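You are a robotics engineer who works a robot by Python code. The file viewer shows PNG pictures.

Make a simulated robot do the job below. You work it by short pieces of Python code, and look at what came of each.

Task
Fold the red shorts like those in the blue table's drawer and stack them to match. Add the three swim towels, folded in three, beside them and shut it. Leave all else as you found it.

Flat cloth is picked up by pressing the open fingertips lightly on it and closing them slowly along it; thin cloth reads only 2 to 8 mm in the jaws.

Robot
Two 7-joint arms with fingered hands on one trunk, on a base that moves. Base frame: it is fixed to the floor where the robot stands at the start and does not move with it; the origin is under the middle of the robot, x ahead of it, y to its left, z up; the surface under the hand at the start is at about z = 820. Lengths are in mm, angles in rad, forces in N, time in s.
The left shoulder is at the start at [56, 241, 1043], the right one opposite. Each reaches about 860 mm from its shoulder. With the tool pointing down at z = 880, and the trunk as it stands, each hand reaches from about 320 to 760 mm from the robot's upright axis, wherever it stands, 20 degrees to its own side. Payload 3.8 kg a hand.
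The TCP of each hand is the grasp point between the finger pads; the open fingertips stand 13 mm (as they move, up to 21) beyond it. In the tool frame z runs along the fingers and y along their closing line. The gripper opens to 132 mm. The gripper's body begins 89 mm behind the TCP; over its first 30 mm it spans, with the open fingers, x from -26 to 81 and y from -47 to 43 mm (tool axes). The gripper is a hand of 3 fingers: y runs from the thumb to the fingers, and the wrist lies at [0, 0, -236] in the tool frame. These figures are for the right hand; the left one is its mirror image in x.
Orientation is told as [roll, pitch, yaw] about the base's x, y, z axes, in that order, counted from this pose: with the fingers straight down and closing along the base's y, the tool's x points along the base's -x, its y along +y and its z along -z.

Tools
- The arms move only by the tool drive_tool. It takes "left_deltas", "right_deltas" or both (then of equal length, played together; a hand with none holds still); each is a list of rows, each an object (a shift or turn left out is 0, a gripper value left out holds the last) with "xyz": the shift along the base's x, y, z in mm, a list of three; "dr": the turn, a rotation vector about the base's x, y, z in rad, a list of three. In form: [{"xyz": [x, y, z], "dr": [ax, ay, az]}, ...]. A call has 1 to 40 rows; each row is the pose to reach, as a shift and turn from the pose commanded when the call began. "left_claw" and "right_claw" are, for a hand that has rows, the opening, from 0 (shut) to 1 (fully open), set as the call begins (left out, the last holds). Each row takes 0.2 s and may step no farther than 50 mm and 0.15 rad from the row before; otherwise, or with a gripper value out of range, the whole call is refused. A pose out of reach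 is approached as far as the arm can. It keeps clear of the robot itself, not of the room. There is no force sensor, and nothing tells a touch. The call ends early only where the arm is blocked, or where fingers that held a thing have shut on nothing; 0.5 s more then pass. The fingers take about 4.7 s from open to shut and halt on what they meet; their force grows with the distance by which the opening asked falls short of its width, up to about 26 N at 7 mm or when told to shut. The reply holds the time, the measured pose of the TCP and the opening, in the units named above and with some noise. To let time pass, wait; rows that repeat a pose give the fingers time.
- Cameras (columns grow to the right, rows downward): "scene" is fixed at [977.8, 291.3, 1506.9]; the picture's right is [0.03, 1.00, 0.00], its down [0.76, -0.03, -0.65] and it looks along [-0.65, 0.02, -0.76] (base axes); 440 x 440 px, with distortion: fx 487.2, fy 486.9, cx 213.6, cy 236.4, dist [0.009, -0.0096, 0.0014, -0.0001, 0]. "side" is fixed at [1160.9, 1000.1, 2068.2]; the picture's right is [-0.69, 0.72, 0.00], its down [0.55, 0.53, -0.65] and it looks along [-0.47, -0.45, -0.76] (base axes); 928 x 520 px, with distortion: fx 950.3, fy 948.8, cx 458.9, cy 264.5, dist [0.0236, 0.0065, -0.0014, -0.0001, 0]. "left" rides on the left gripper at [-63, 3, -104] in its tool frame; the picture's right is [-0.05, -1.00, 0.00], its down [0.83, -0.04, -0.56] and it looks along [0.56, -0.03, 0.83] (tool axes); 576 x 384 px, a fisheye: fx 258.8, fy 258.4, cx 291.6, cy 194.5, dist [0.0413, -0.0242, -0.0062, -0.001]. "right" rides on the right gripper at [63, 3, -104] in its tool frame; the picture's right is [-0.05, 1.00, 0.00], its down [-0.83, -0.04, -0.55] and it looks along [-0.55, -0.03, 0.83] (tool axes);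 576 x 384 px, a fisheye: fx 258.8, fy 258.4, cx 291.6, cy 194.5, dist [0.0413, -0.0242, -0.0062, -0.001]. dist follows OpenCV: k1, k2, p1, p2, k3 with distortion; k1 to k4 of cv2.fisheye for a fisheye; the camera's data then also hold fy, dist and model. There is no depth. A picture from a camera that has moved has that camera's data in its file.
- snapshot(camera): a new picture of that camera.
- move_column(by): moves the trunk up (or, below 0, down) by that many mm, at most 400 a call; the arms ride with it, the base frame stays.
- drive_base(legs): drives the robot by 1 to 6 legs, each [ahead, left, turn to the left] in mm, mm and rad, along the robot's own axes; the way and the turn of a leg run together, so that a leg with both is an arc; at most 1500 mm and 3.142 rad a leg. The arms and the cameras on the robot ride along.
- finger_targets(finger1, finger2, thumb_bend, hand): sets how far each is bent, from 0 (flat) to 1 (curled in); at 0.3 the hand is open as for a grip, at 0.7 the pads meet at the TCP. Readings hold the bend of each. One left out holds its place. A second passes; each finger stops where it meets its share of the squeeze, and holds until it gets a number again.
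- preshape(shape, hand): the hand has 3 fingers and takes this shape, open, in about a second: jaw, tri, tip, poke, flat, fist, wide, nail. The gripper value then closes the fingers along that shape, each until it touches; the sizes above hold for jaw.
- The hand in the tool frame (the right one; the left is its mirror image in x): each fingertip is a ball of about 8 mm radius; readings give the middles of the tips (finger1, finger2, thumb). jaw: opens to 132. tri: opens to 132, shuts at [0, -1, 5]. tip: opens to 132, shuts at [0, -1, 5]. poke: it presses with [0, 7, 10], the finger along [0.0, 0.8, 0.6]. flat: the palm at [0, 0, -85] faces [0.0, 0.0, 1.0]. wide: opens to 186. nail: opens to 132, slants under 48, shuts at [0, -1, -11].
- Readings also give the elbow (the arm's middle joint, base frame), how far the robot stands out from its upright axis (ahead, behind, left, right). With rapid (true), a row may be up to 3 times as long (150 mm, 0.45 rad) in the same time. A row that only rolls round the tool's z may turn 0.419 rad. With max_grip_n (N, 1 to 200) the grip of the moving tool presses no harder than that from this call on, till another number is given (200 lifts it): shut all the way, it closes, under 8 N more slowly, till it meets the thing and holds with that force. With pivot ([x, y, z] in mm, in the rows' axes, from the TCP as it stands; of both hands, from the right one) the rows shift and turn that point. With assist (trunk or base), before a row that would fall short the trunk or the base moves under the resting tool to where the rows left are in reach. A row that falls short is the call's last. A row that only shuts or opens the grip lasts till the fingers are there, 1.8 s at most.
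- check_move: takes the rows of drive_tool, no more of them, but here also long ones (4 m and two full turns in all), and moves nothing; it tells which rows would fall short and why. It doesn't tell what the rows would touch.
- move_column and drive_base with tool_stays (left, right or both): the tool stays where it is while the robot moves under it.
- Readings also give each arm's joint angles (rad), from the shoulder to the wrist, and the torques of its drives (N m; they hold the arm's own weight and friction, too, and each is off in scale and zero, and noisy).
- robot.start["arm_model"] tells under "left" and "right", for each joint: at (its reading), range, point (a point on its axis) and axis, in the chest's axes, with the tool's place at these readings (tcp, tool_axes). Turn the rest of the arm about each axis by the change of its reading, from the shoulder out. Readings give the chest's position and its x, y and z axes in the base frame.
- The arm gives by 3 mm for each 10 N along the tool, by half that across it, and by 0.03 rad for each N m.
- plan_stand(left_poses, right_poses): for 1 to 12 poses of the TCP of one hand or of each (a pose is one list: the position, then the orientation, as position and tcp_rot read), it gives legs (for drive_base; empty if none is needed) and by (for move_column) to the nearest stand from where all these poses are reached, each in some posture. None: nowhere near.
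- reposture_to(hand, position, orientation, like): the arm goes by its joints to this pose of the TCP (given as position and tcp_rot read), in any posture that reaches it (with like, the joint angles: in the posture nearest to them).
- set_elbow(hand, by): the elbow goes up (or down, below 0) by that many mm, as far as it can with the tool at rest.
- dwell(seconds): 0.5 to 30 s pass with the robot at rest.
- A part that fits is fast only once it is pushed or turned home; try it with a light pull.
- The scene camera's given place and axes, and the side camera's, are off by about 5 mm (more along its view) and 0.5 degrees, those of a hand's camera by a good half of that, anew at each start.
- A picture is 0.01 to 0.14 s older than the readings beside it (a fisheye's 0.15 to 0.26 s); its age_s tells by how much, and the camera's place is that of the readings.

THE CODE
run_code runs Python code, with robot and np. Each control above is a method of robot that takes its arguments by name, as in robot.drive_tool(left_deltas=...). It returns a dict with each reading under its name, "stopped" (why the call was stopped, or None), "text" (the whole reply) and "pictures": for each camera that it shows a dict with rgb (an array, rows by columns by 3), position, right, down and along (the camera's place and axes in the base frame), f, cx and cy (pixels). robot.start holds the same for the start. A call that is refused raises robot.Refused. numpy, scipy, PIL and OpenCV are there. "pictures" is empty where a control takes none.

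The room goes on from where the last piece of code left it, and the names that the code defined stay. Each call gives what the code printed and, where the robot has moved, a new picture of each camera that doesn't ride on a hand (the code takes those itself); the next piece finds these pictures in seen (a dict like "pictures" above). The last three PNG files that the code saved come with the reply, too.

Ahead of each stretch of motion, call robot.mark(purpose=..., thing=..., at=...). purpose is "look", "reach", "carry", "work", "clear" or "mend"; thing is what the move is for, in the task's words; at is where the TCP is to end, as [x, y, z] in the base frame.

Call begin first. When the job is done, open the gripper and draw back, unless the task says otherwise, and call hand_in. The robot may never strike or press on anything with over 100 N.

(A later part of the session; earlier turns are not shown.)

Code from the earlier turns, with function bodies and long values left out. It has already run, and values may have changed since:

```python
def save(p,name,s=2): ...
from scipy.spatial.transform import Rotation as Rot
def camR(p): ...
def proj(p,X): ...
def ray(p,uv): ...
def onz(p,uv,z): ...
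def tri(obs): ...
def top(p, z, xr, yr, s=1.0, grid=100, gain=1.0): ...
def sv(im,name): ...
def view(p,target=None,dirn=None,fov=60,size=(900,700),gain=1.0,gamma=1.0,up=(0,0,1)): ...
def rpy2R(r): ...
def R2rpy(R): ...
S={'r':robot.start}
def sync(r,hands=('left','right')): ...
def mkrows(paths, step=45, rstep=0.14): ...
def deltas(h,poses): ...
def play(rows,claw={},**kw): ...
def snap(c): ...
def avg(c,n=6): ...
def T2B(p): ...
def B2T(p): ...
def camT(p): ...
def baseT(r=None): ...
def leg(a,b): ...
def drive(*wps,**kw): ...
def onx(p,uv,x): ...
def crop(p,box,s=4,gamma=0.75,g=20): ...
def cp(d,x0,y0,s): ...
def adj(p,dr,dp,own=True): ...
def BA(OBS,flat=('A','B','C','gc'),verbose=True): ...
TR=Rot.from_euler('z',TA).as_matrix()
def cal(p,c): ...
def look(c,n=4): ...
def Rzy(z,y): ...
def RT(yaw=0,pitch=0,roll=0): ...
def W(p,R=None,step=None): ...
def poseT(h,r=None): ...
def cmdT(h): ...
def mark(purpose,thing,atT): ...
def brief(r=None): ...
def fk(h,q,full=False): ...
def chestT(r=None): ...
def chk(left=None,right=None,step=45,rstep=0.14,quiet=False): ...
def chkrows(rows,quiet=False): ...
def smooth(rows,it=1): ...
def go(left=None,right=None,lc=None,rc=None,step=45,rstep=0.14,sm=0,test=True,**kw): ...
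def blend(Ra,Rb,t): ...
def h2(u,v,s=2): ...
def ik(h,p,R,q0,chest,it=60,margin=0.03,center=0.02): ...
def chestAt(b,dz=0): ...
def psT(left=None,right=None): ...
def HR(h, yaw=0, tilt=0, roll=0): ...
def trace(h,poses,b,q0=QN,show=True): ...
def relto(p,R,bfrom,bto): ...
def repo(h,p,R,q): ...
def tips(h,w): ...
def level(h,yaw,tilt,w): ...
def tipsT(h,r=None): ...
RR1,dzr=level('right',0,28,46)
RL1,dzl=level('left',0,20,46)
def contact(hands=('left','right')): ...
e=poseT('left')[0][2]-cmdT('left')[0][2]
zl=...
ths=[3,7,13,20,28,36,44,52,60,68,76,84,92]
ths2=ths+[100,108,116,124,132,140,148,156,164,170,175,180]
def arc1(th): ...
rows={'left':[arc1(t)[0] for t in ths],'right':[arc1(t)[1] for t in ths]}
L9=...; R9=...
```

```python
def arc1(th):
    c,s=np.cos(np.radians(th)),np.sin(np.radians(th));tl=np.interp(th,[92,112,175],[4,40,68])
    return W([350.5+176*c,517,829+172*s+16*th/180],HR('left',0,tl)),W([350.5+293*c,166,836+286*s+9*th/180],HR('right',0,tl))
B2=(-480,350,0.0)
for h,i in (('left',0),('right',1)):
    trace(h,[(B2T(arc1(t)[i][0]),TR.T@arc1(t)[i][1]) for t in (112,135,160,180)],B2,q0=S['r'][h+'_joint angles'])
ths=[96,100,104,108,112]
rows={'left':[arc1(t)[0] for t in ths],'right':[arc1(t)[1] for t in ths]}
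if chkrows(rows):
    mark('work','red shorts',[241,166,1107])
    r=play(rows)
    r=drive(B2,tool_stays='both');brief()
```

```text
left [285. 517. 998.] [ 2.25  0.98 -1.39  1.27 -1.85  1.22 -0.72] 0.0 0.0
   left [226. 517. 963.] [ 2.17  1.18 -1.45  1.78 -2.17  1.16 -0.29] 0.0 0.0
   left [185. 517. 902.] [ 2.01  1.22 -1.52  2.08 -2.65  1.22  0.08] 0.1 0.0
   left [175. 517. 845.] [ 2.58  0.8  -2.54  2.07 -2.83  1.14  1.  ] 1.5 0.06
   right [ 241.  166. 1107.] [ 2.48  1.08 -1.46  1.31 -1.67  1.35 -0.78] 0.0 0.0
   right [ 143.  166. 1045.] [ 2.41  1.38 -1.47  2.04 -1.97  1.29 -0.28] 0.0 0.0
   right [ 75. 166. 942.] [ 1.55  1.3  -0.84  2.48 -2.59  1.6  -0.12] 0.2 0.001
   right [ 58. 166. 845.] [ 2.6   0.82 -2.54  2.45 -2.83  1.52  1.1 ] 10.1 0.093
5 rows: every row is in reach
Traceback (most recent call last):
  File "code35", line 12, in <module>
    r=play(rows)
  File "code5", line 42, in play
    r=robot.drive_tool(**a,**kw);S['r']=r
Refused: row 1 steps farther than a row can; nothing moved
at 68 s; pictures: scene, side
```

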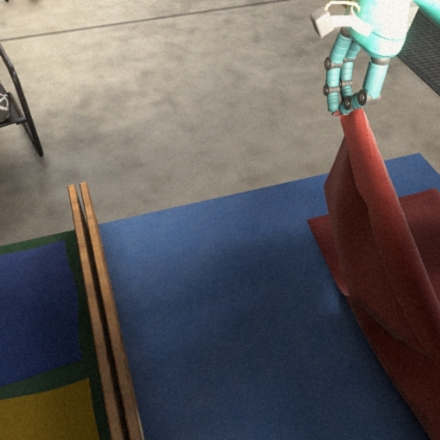

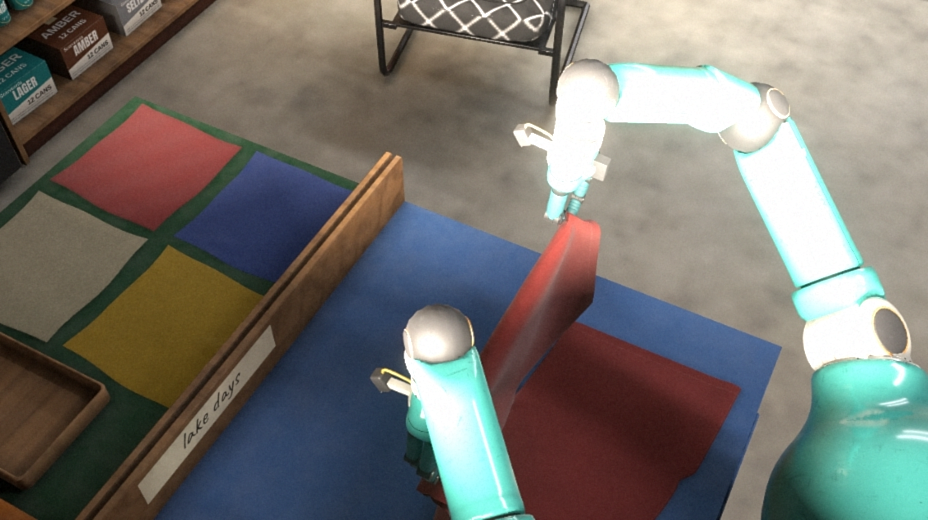

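```python
def arc1(th,TE=58):
    c,s=np.cos(np.radians(th)),np.sin(np.radians(th));tl=np.interp(th,[92,112,175],[4,40,TE])
    return W([350.5+176*c,517,829+172*s+16*th/180],HR('left',0,tl)),W([350.5+293*c,166,836+286*s+9*th/180],HR('right',0,tl))
for bx in (-480,-520):
  for TE in (55,60,65):
    res=[]
    for h,i in (('left',0),('right',1)):
        ok,qs=trace(h,[(B2T(arc1(t,TE)[i][0]),TR.T@arc1(t,TE)[i][1]) for t in (112,125,135,150,160,170,180)],(bx,350,0),q0=S['r'][h+'_joint angles'],show=False)
        res.append((ok,qs[0].round(2)[3],qs[-1].round(2)))
    print(bx,TE,res)
```

```text
-480 55 [(True, np.float64(1.27), array([ 1.94,  1.19, -1.54,  2.05, -2.63,  1.19,  0.08])), (True, np.float64(1.31), array([ 1.75,  1.34, -1.4 ,  2.48, -2.73,  1.46,  0.17]))]
-480 60 [(True, np.float64(1.27), array([ 1.91,  1.18, -1.56,  2.08, -2.77,  1.22,  0.16])), (False, np.float64(1.31), array([ 2.31,  1.23, -2.12,  2.48, -2.83,  1.39,  0.57]))]
-480 65 [(False, np.float64(1.27), array([ 2.55,  0.89, -2.46,  2.07, -2.83,  1.09,  0.88])), (False, np.float64(1.31), array([ 2.62,  0.88, -2.54,  2.45, -2.83,  1.44,  1.04]))]
-520 55 [(True, np.float64(1.0), array([ 1.95,  1.14, -1.55,  1.89, -2.59,  1.1 ,  0.02])), (True, np.float64(1.06), array([ 1.93,  1.33, -1.59,  2.35, -2.7 ,  1.31,  0.2 ]))]
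-520 60 [(True, np.float64(1.0), array([ 1.92,  1.14, -1.56,  1.92, -2.74,  1.12,  0.11])), (True, np.float64(1.06), array([ 1.85,  1.31, -1.56,  2.37, -2.83,  1.37,  0.23]))]
-520 65 [(True, np.float64(1.0), array([ 2.42,  0.96, -2.29,  1.92, -2.83,  1.02,  0.69])), (False, np.float64(1.06), array([ 2.62,  0.91, -2.54,  2.35, -2.83,  1.3 ,  0.98]))]
at 68 s; pictures: none, as the robot has not moved
```

```python
B2=(-520,350,0.0)
mark('work','red shorts',[241,166,1107])
ths=[102,112]
r=go(left=[arc1(t)[0] for t in ths],right=[arc1(t)[1] for t in ths])
r=drive(B2,tool_stays='both');brief()
ths=[120,128,136,144,152,160,166,171]
mark('work','red shorts',[61,166,889])
r=go(left=[arc1(t)[0] for t in ths],right=[arc1(t)[1] for t in ths]);brief()
L9=look('left',2);R9=look('right',2);save(L9,'l.png');save(R9,'r.png')
```

```text
legs [[-308.5, 33.1, -0.1998]]
stopped None baseT [-5.16063e+02  3.51514e+02 -6.00000e-03]
t 76.2 stopped None baseT [-5.16063e+02  3.51514e+02 -6.00000e-03] trunk [-340.0, 141.0] out [830.0, 280.0, 390.0, 400.0]
left [286.  514.7 998.7] z [ 0.65 -0.   -0.76] y [0.01 1.   0.  ] w 0.0 bend [0.7, 0.68, 0.7] q [2.22, 0.857, -1.339, 0.997, -1.845, 1.187, -0.878] elb [-117.  669. 1123.]
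right [ 241.6  163.9 1106.8] z [ 0.64 -0.   -0.77] y [-0. -1.  0.] w 0.7 bend [0.71, 0.7, 0.71] q [2.409, 0.953, -1.354, 1.049, -1.731, 1.354, -0.927] elb [-146.   14. 1180.]
t 79.1 stopped None baseT [-5.16159e+02  3.51541e+02 -6.00000e-03] trunk [-340.0, 141.0] out [720.0, 280.0, 500.0, 540.0]
left [176.7 517.1 872.1] z [ 0.84 -0.   -0.55] y [ 0.  1. -0.] w 0.0 bend [0.7, 0.68, 0.7] q [1.902, 1.155, -1.447, 1.902, -2.599, 1.126, -0.033] elb [-160.  776. 1063.]
right [ 61.1 166.6 889.4] z [ 0.84 -0.   -0.54] y [-0. -1. -0.] w 0.6 bend [0.71, 0.7, 0.71] q [1.955, 1.347, -1.51, 2.358, -2.632, 1.335, 0.147] elb [-203. -116. 1091.]
at 79 s; pictures: scene, side, l.png, r.png
```

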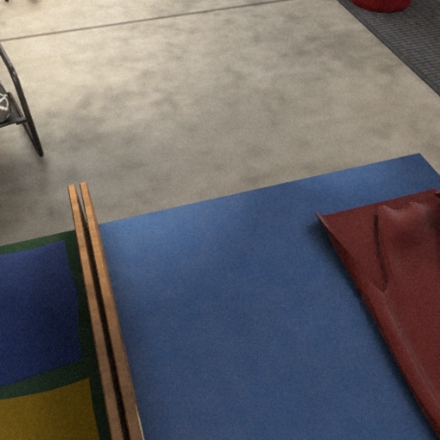

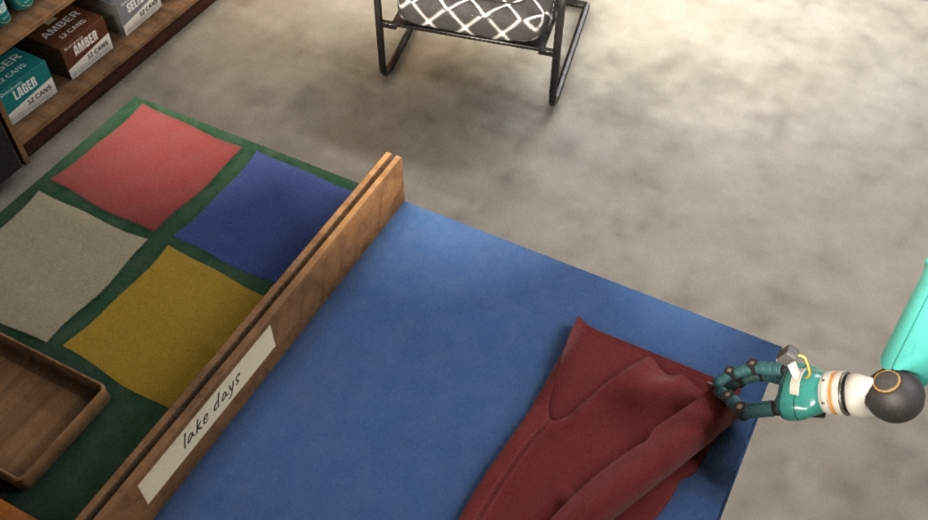

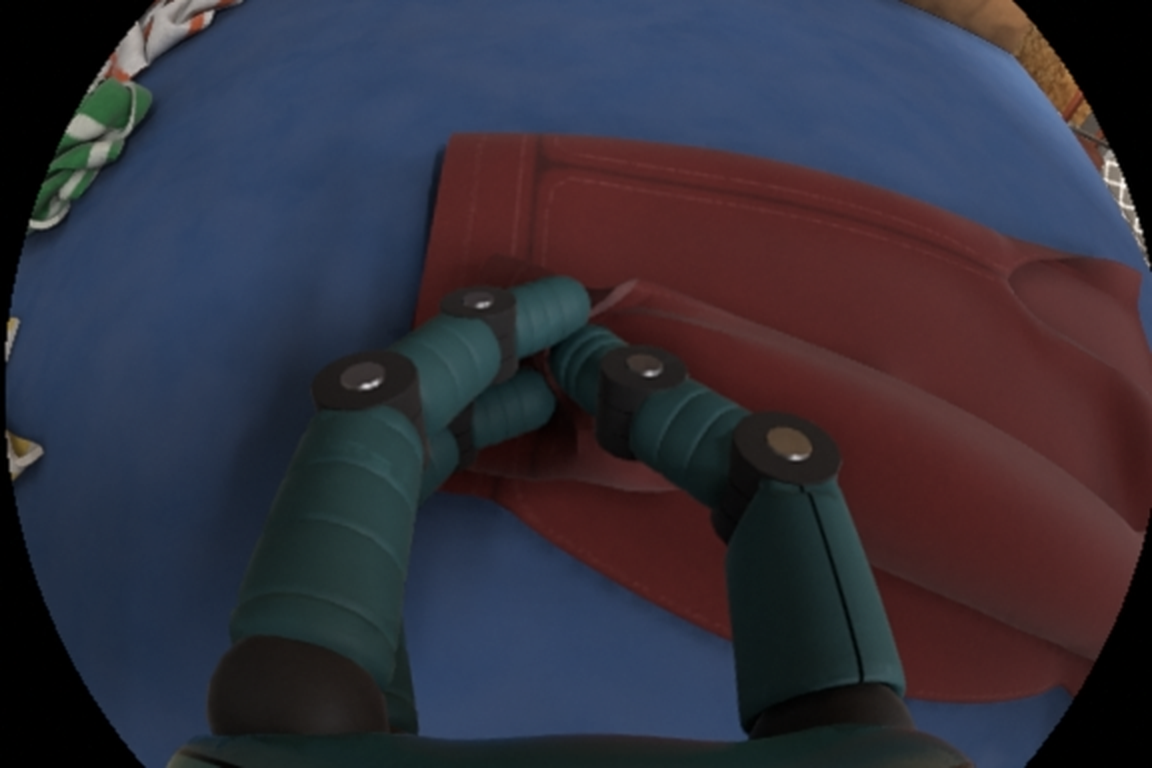

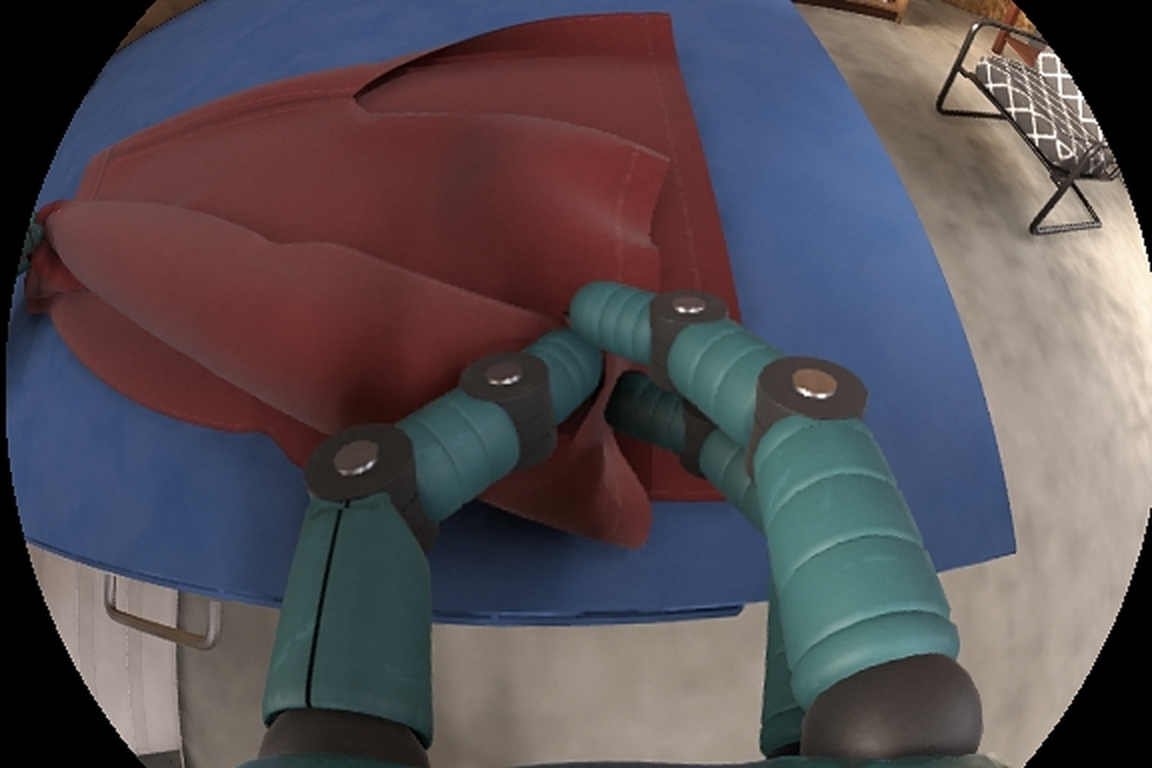

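```python
SD=look('side',3);SC=look('scene',3)
def tops(L,z,xr,yr,s=1.0,gain=1.7,grid=50,name='t1.png',v=False):
    ims=[top(p,z,xr,yr,s,grid=grid,gain=gain) for p in L];sv(np.vstack(ims) if v else np.hstack(ims),name)
tops([L9,R9],828,(-40,440),(40,640),1.4)
tops([SD,SC],828,(-40,440),(40,640),1.4,name='t2.png')
```

```text
at 79 s; pictures: t1.png, t2.png
```

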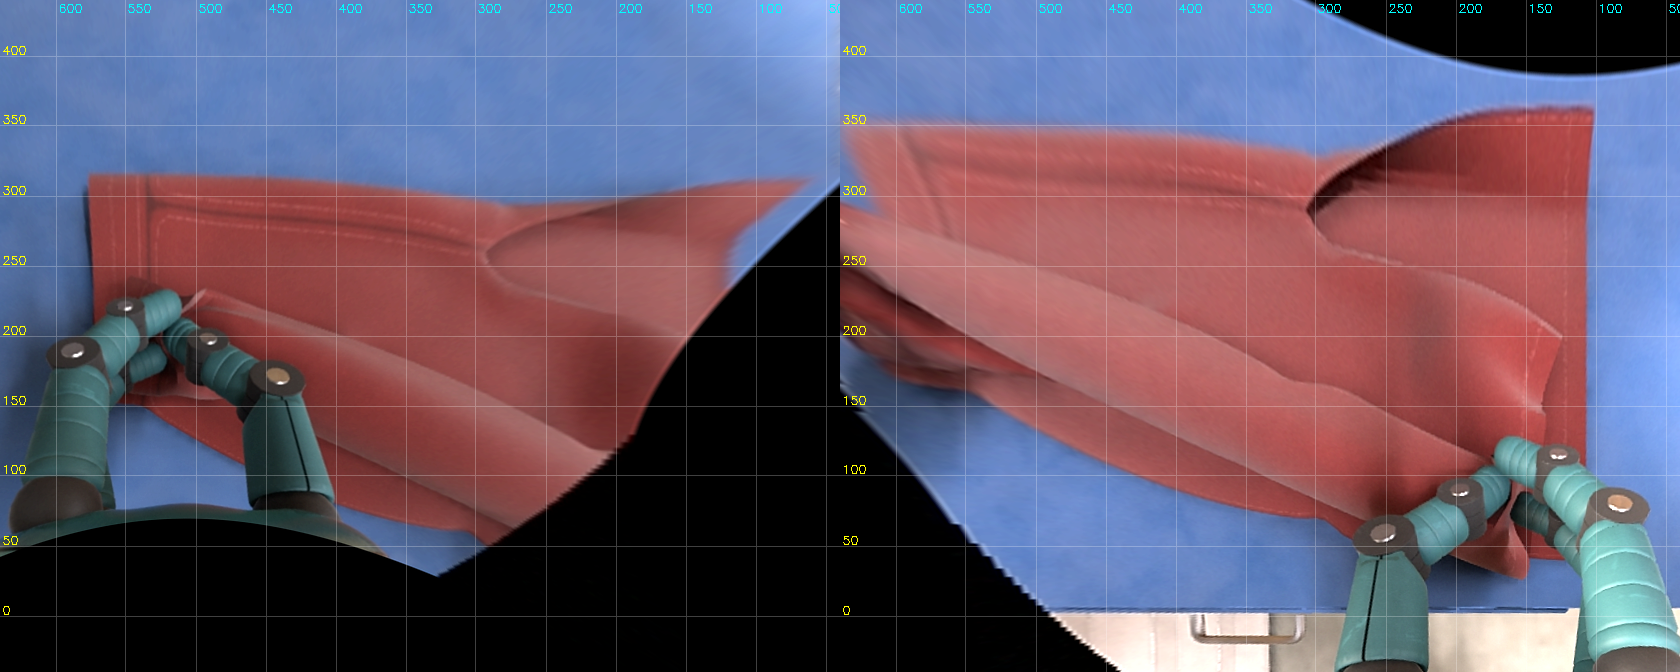

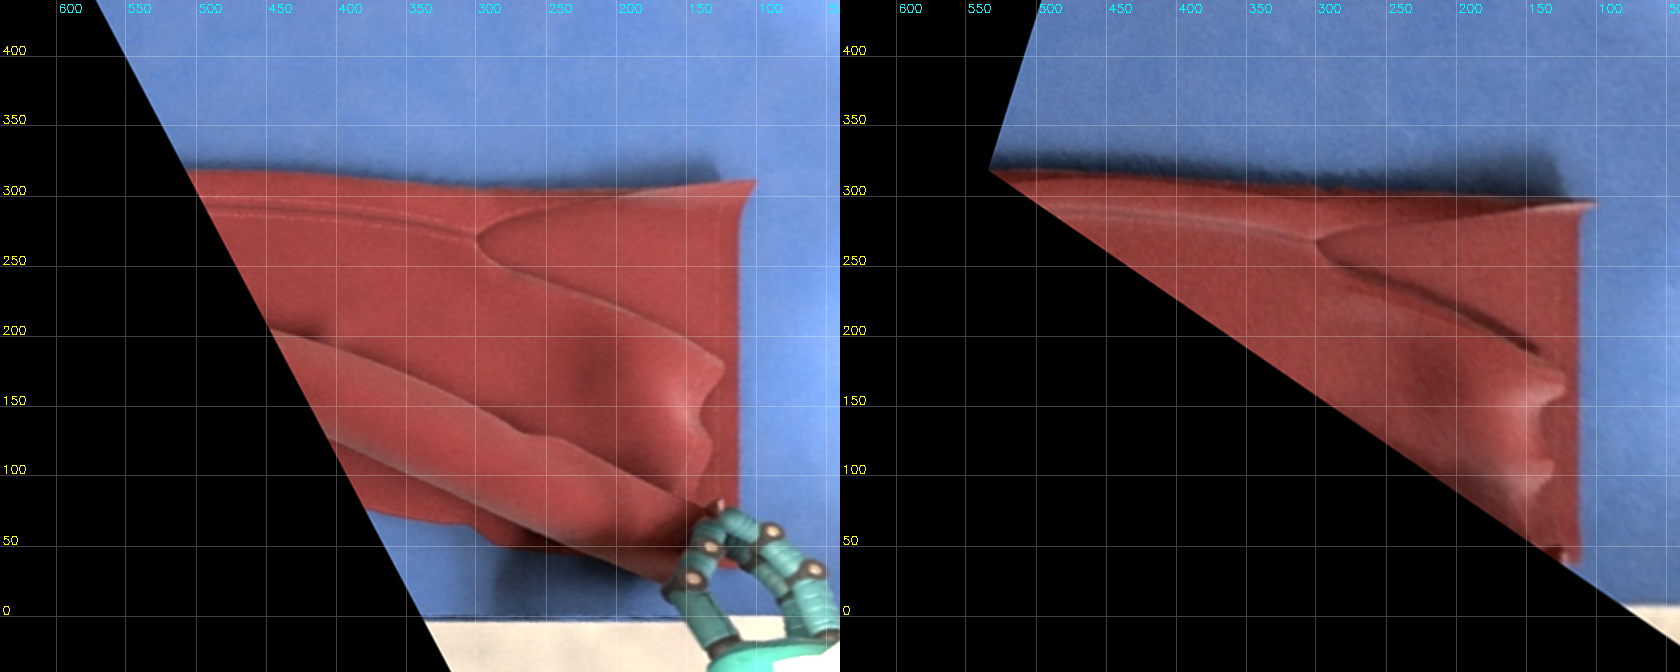

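```python
def HF(h,th,ph,be=0):
    s=1 if h=='right' else -1;E=lambda a,v:Rot.from_euler(a,v,degrees=True).as_matrix()
    return E('z',-s*be)@E('y',-th)@E('x',s*ph)@HR(h)
def arcp(h,th,dr=0):
    c,s=np.cos(np.radians(th)),np.sin(np.radians(th))
    return [350.5+(174+dr)*c,521,829+170*s+22*th/180] if h=='left' else [350.5+(288+dr)*c,162,836+282*s+15*th/180]
B3=(-330,350,0)
for h in ('left','right'):
    ok,qs=trace(h,[(arcp(h,155,-20),HF(h,60,15)),(arcp(h,135,-20),HF(h,65,35))],baseT(),q0=S['r'][h+'_joint angles'])
    trace(h,[(arcp(h,92),HF(h,85,60)),(arcp(h,115),HF(h,115,90,15)),(arcp(h,140),HF(h,150,115,22)),(arcp(h,160),HF(h,170,130,22)),(arcp(h,180),HF(h,180,138,22))],B3,q0=qs[-1])
```

```text
left [211. 521. 920.] [ 1.92  1.29 -1.39  1.81 -2.45  0.72 -0.24] 0.1 0.0
   left [242. 521. 966.] [ 2.4   1.27 -2.12  1.53 -2.08 -0.11 -0.41] 0.1 0.001
   left [ 344.  521. 1010.] [ 2.25  1.44 -2.01  1.57 -2.33 -0.66 -0.55] 0.0 0.0
   left [277. 521. 997.] [ 2.15  1.49 -1.96  1.58 -2.52 -0.94 -0.98] 0.0 0.0
   left [217. 521. 955.] [ 2.63  1.51 -2.44  1.74 -2.83 -0.86 -1.35] 0.2 0.001
   left [187. 521. 907.] [ 2.74  1.42 -2.54  1.91 -2.83 -0.57 -1.64] 49.0 0.166
   left [176. 521. 851.] [ 2.68  1.39 -2.54  2.09 -2.83 -0.2  -1.87] 50.1 0.174
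   right [108. 162. 968.] [ 2.03  1.56 -1.41  2.21 -2.39  0.84 -0.15] 0.1 0.0
   right [ 161.  162. 1047.] [ 2.18  1.58 -1.52  1.84 -1.49  0.32 -1.11] 0.1 0.0
   right [ 340.  162. 1125.] [ 1.46  1.32 -0.45  1.5  -0.74  0.73 -2.34] 0.0 0.0
   right [ 229.  162. 1101.] [ 1.09  1.11  0.12  1.72 -0.87  1.07 -2.77] 0.1 0.001
   right [ 130.  162. 1029.] [ 1.09  0.78  0.48  2.   -1.25  1.75 -2.95] 0.1 0.0
   right [ 80. 162. 946.] [ 1.02  0.71  0.49  2.32 -1.39  1.98 -2.97] 16.7 0.088
   right [ 62. 162. 851.] [ 0.28  2.53 -0.23  2.42 -2.46 -0.32 -2.19] 0.0 0.0
at 79 s; pictures: none, as the robot has not moved
```

```python
def HL(h,psi,lam=0,gam=0):
    s=1 if h=='right' else -1;g=np.radians(gam*s)
    ax=np.array([np.sin(g),-np.cos(g),0])
    return Rot.from_rotvec(ax*np.radians(lam)).as_matrix()@Rot.from_euler('z',s*psi,degrees=True).as_matrix()@HR(h)
print(np.abs(HL('right',0,57,0)-HR('right',0,57)).max(),HL('right',180,45,90).round(2))
B3=(-300,350,0)
for h in ('left','right'):
    ok,qs=trace(h,[(arcp(h,155,-25),HL(h,15,50,5)),(arcp(h,135,-25),HL(h,35,40,15))],baseT(),q0=S['r'][h+'_joint angles'])
    trace(h,[(arcp(h,92),HL(h,80,35,50)),(arcp(h,115),HL(h,110,32,65)),(arcp(h,140),HL(h,135,30,80)),(arcp(h,160),HL(h,145,30,85)),(arcp(h,180),HL(h,150,30,90))],B3,q0=qs[-1])
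```

```text
0.0 [[-1.    0.    0.  ]
 [ 0.    0.71  0.71]
 [ 0.    0.71 -0.71]]
   left [215. 521. 920.] [ 2.1   1.17 -1.49  1.7  -2.2   0.99 -0.55] 0.0 0.0
   left [245. 521. 966.] [ 2.22  1.09 -1.48  1.33 -1.67  1.   -1.35] 0.0 0.0
   left [ 344.  521. 1010.] [ 2.2   1.33 -1.31  1.54 -1.22  1.16 -2.23] 0.1 0.0
   left [277. 521. 997.] [ 2.11  1.42 -1.21  1.7  -1.12  1.25 -2.7 ] 0.1 0.0
   left [217. 521. 955.] [ 1.58  1.3  -0.55  1.85 -1.26  1.53 -2.96] 0.1 0.001
   left [187. 521. 907.] [ 1.26  0.87 -0.02  1.98 -1.57  1.97 -2.97] 7.3 0.05
   left [176. 521. 851.] [ 1.15  0.96 -0.15  2.06 -1.57  1.8  -2.97] 19.9 0.144
   right [112. 162. 968.] [ 2.2   1.41 -1.46  2.11 -2.14  1.14 -0.45] 0.0 0.0
   right [ 165.  162. 1047.] [ 2.35  1.29 -1.42  1.62 -1.62  1.17 -1.27] 0.0 0.0
   right [ 340.  162. 1125.] [ 2.39  1.27 -1.24  1.29 -1.16  1.44 -2.31] 0.0 0.0
   right [ 229.  162. 1101.] [ 2.29  1.49 -1.11  1.67 -1.01  1.49 -2.63] 0.0 0.0
   right [ 130.  162. 1029.] [ 1.85  1.66 -0.73  2.05 -0.92  1.44 -2.92] 0.1 0.0
   right [ 80. 162. 946.] [ 1.09  1.48 -0.02  2.28 -1.1   1.51 -2.96] 0.2 0.001
   right [ 62. 162. 851.] [ 0.89  0.72  0.26  2.39 -1.51  1.98 -2.97] 37.3 0.151
at 79 s; pictures: none, as the robot has not moved
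```

```python
B3=(-300,350,0)
UP={'left':[([215,519,925],(15,50,5)),([235,519,965],(35,40,15))],'right':[([115,164,975],(15,50,5)),([160,164,1045],(35,40,15))]}
TOPP={'left':([375,519,1005],(70,30,35)),'right':([385,164,1112],(70,38,35))}
DN={'left':[([330,520,1000],(85,25,45)),([280,520,965],(100,18,60)),([232,520,915],(112,10,70)),([200,520,872],(118,8,70))],
    'right':[([315,163,1105],(85,30,45)),([220,163,1040],(100,20,60)),([135,163,955],(112,10,70)),([85,163,880],(118,8,70))]}
for h in ('left','right'):
    ok,qs=trace(h,[(p,HL(h,*a)) for p,a in UP[h]],baseT(),q0=S['r'][h+'_joint angles'],show=False)
    ok2,qs=trace(h,[(p,HL(h,*a)) for p,a in [TOPP[h]]+DN[h]],B3,q0=qs[-1]);print(ok,ok2)
```

```text
left [ 375  519 1005] [ 2.27  1.21 -1.38  1.44 -1.37  1.23 -2.03] 0.0 0.0
   left [ 330  520 1000] [ 2.25  1.26 -1.34  1.53 -1.29  1.33 -2.25] 0.0 0.0
   left [280 520 965] [ 2.2   1.29 -1.32  1.64 -1.24  1.41 -2.44] 0.0 0.0
   left [232 520 915] [ 2.15  1.29 -1.35  1.8  -1.28  1.45 -2.52] 0.0 0.0
   left [200 520 872] [ 2.08  1.32 -1.37  1.96 -1.35  1.39 -2.53] 0.0 0.0
True True
   right [ 385  164 1112] [ 2.38  1.23 -1.29  1.3  -1.32  1.31 -2.13] 0.1 0.0
   right [ 315  163 1105] [ 2.38  1.31 -1.24  1.44 -1.22  1.48 -2.3 ] 0.0 0.0
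   right [ 220  163 1040] [ 2.3   1.44 -1.22  1.78 -1.12  1.54 -2.37] 0.0 0.0
   right [135 163 955] [ 2.2   1.51 -1.25  2.14 -1.16  1.51 -2.37] 0.0 0.0
   right [ 85 163 880] [ 2.07  1.56 -1.29  2.39 -1.3   1.37 -2.33] 0.1 0.0
True True
at 79 s; pictures: none, as the robot has not moved
```

```python
mark('mend','red shorts',[385,164,1112])
r=go(left=[W(p,HL('left',*a)) for p,a in UP['left']],right=[W(p,HL('right',*a)) for p,a in UP['right']])
r=drive(B3)
r=go(left=[W([405,519,992],HL('left',*TOPP['left'][1])),W(TOPP['left'][0],HL('left',*TOPP['left'][1]))],right=[W([400,164,1100],HL('right',*TOPP['right'][1])),W(TOPP['right'][0],HL('right',*TOPP['right'][1]))],step=30);brief()
L9=look('left',2);R9=look('right',2);save(L9,'l.png');save(R9,'r.png')
```

```text
legs [[216.2, -0.9, 0.0062]]
stopped None baseT [-3.00128e+02  3.51068e+02  1.00000e-03]
t 84.5 stopped None baseT [-3.00541e+02  3.51080e+02  1.00000e-03] trunk [-345.0, 137.0] out [710.0, 280.0, 490.0, 480.0]
left [ 372.1  518.4 1007.2] z [ 0.41 -0.29 -0.86] y [0.88 0.38 0.29] w 0.0 bend [0.7, 0.67, 0.7] q [2.211, 1.203, -1.309, 1.447, -1.405, 1.253, -2.021] elb [  46.  768. 1144.]
right [ 381.5  164.4 1114.3] z [ 0.51  0.36 -0.79] y [ 0.84 -0.41  0.35] w 0.2 bend [0.71, 0.7, 0.71] q [2.354, 1.23, -1.276, 1.309, -1.33, 1.3, -2.119] elb [  32.  -66. 1177.]
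at 85 s; pictures: scene, side, l.png, r.png
```

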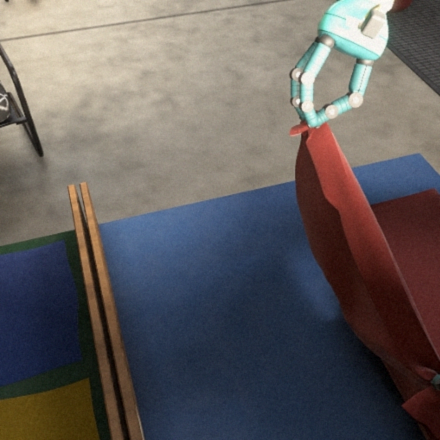

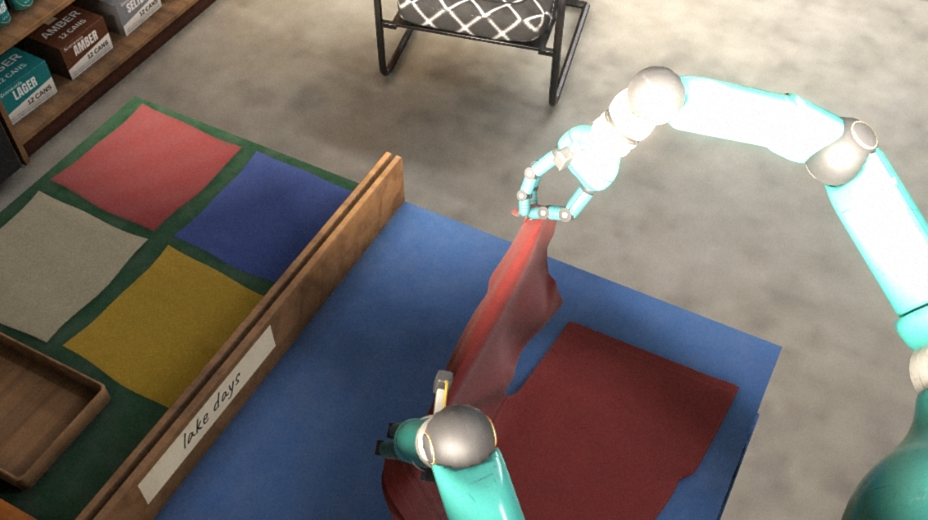

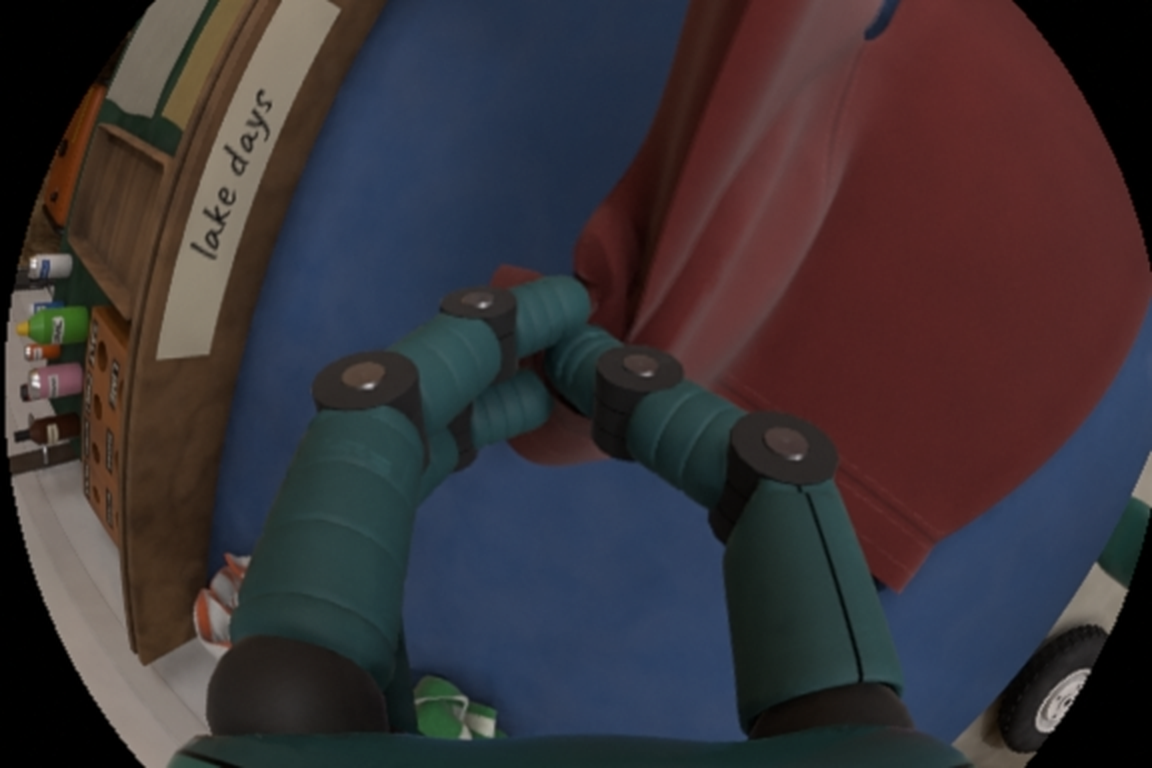

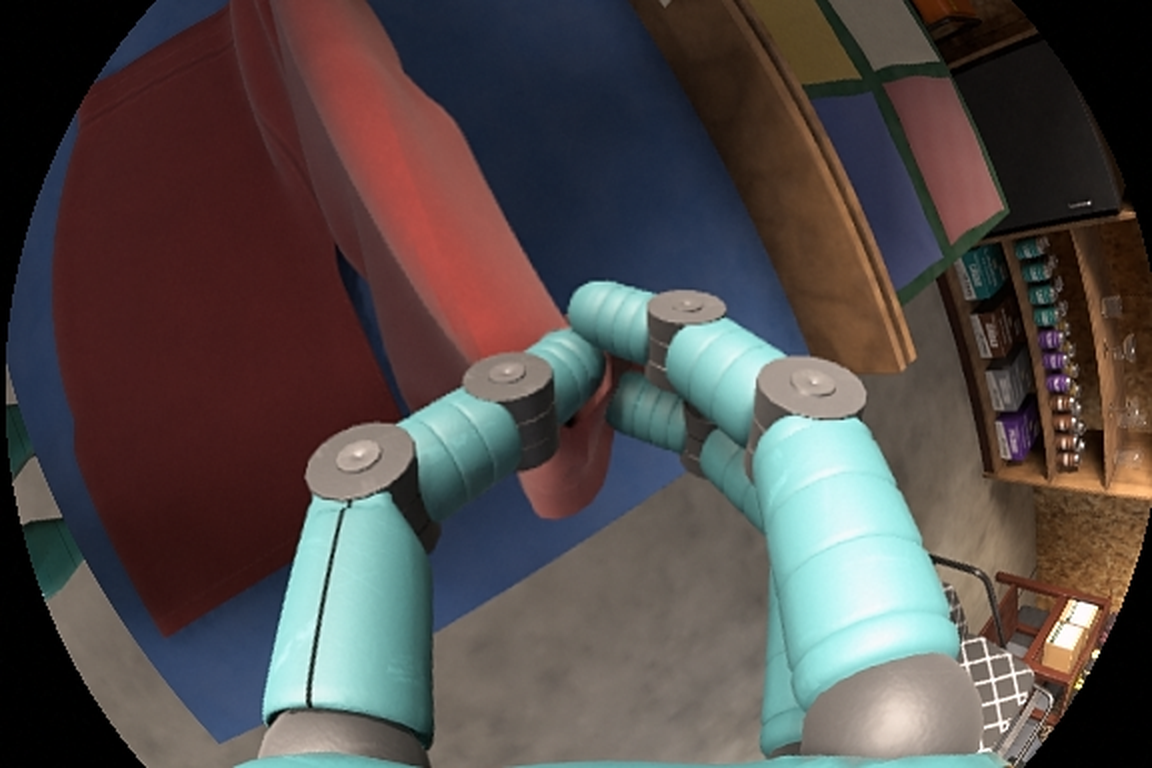

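```python
DN={'left':[([330,520,1000],(88,22,40)),([280,520,965],(108,14,50)),([235,520,918],(126,8,60)),([205,520,878],(138,4,60))],
    'right':[([315,163,1100],(88,28,40)),([225,163,1035],(110,16,50)),([140,163,955],(130,8,60)),([88,163,885],(145,4,60))]}
mark('work','red shorts',[88,163,885])
r=go(left=[W(p,HL('left',*a)) for p,a in DN['left']],right=[W(p,HL('right',*a)) for p,a in DN['right']],step=35);brief()
L9=look('left',2);R9=look('right',2);SD=look('side',2);save(L9,'l.png');save(R9,'r.png')
tops([SD,L9,R9],828,(-40,440),(40,640),1.0)
```

```text
t 88.6 stopped None baseT [-3.00541e+02  3.51080e+02  1.00000e-03] trunk [-345.0, 137.0] out [550.0, 280.0, 510.0, 550.0]
left [199.4 514.3 881.7] z [ 0.04 -0.08 -1.  ] y [ 0.67 -0.74  0.08] w 0.0 bend [0.69, 0.67, 0.7] q [2.103, 1.265, -1.374, 1.922, -1.353, 1.452, -2.855] elb [  36.  790. 1120.]
right [ 87.1 169.  889.1] z [ 0.05  0.09 -1.  ] y [0.58 0.81 0.1 ] w 0.0 bend [0.7, 0.68, 0.7] q [2.136, 1.492, -1.344, 2.36, -1.307, 1.407, -2.751] elb [ -19. -134. 1137.]
at 89 s; pictures: scene, side, l.png, r.png, t1.png
```

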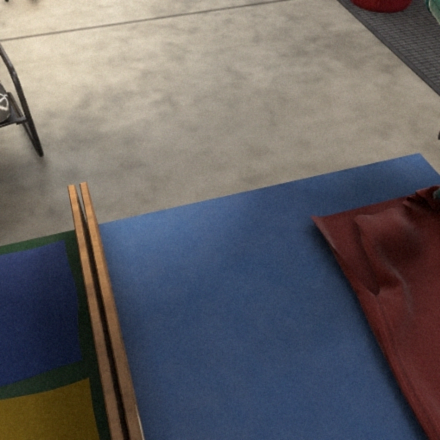

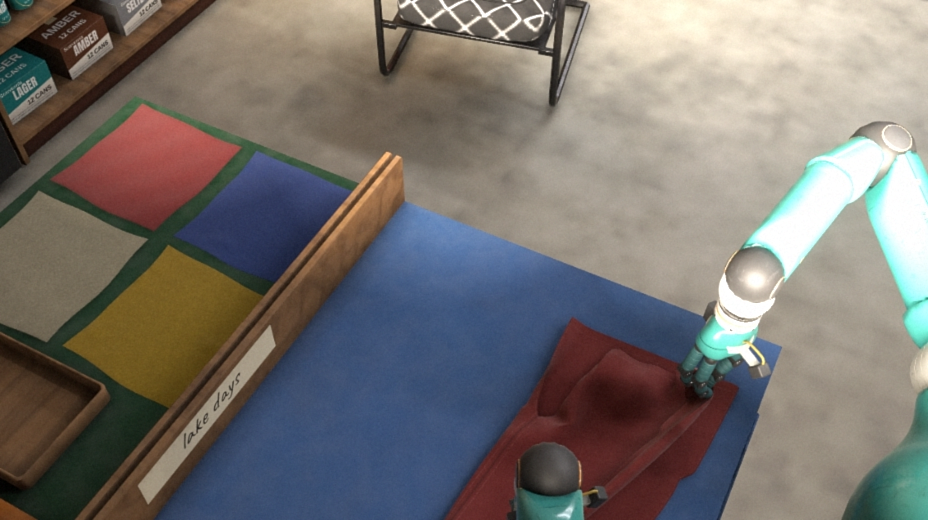

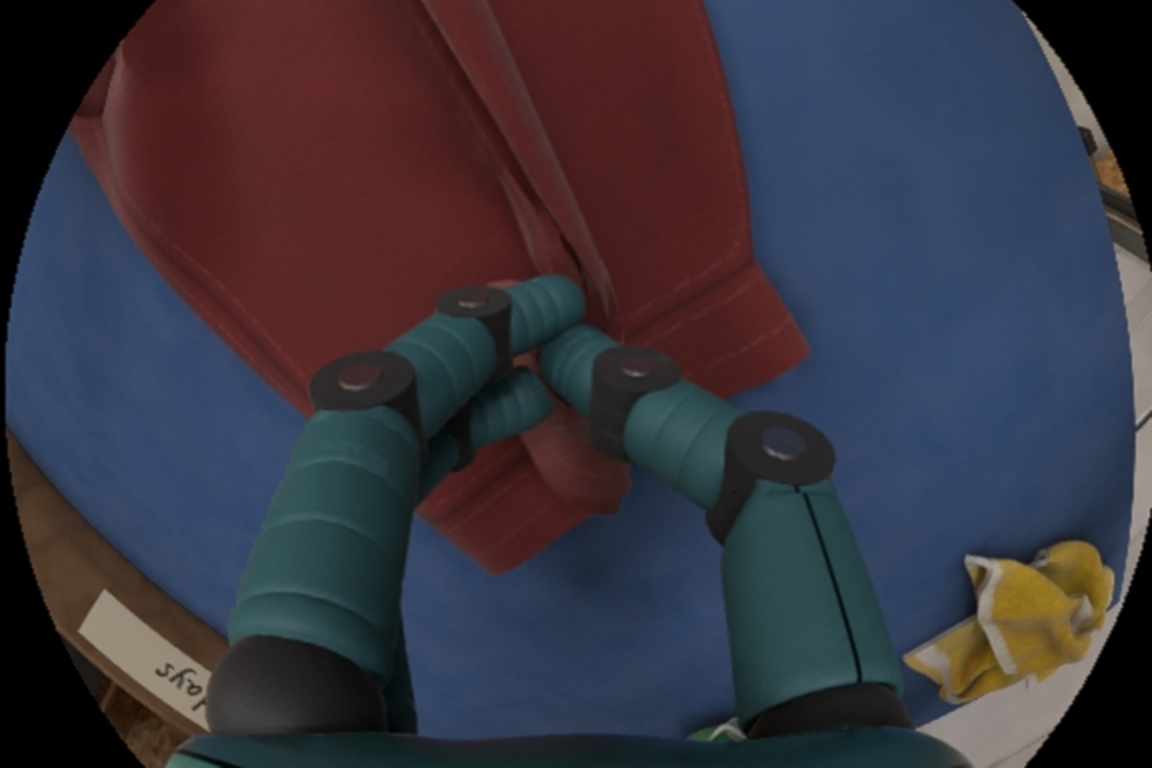

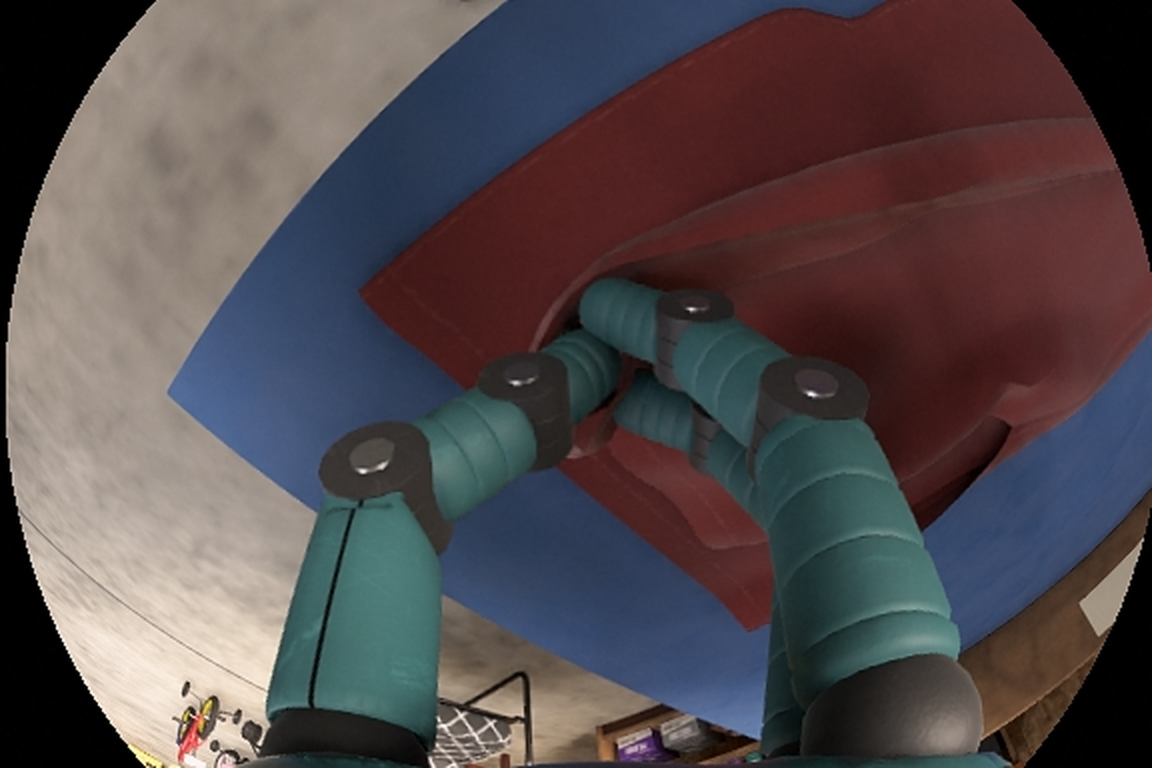

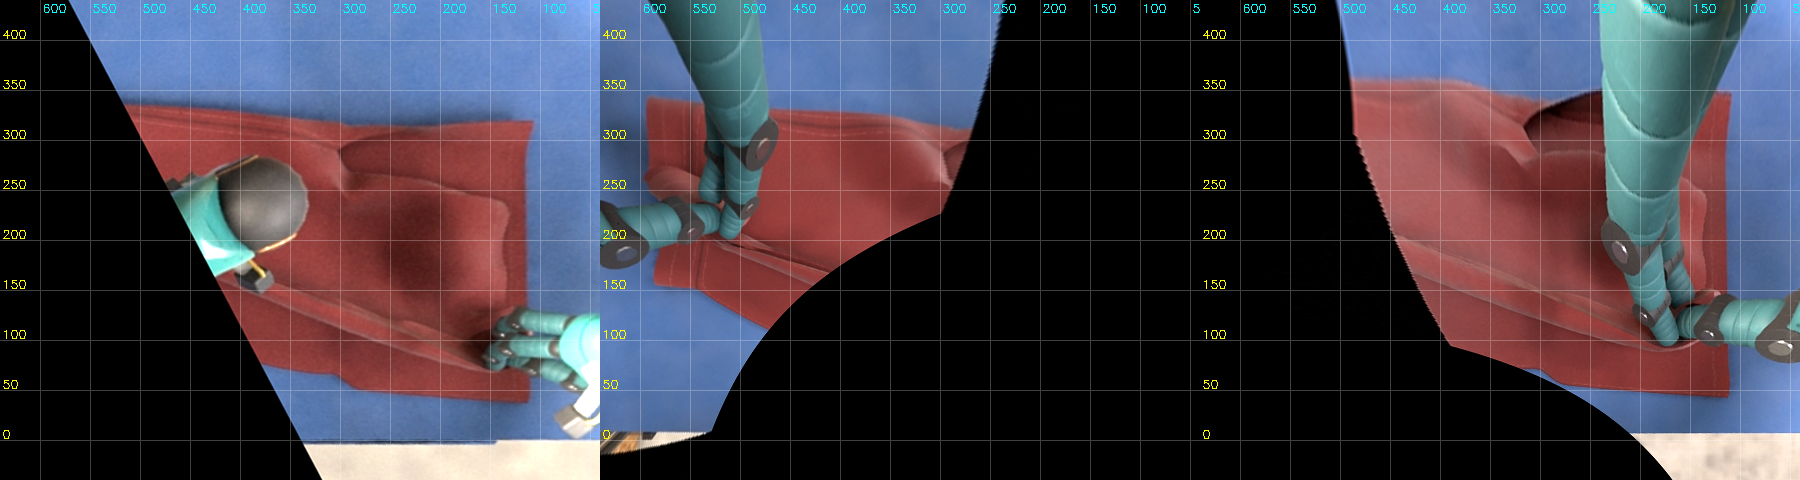

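```python
SC=look('scene',4);SD=look('side',4);R9=look('right',4)
sv(np.hstack([crop(SC,(290,170,440,350),5,gamma=0.6),crop(SD,(520,300,760,480),5,gamma=0.6)]),'v1.png')
sv(crop(R9,(170,40,576,340),4,gamma=0.6),'v2.png');contact()
```

```text
left err [-5.6 -5.7  3.7] rot [-0.021 -0.     0.001] tipz [868.3 872.7 870.8] tips [[-12.5, 8.3, 6.5], [11.6, 14.8, 1.9], [0.0, 1.4, 3.0]] w 0.0 tau [11.09, 9.34, 4.0, -4.53, -3.07, 2.85, -0.13]
right err [-0.9  6.   4.1] rot [ 0.025 -0.01  -0.008] tipz [874.6 879.4 878.8] tips [[12.3, 7.2, 7.4], [-11.9, 13.1, 2.8], [0.1, -0.9, 2.2]] w 0.0 tau [5.79, 5.1, 2.46, 1.01, 0.65, 4.42, -0.49]
at 89 s; pictures: v1.png, v2.png
```

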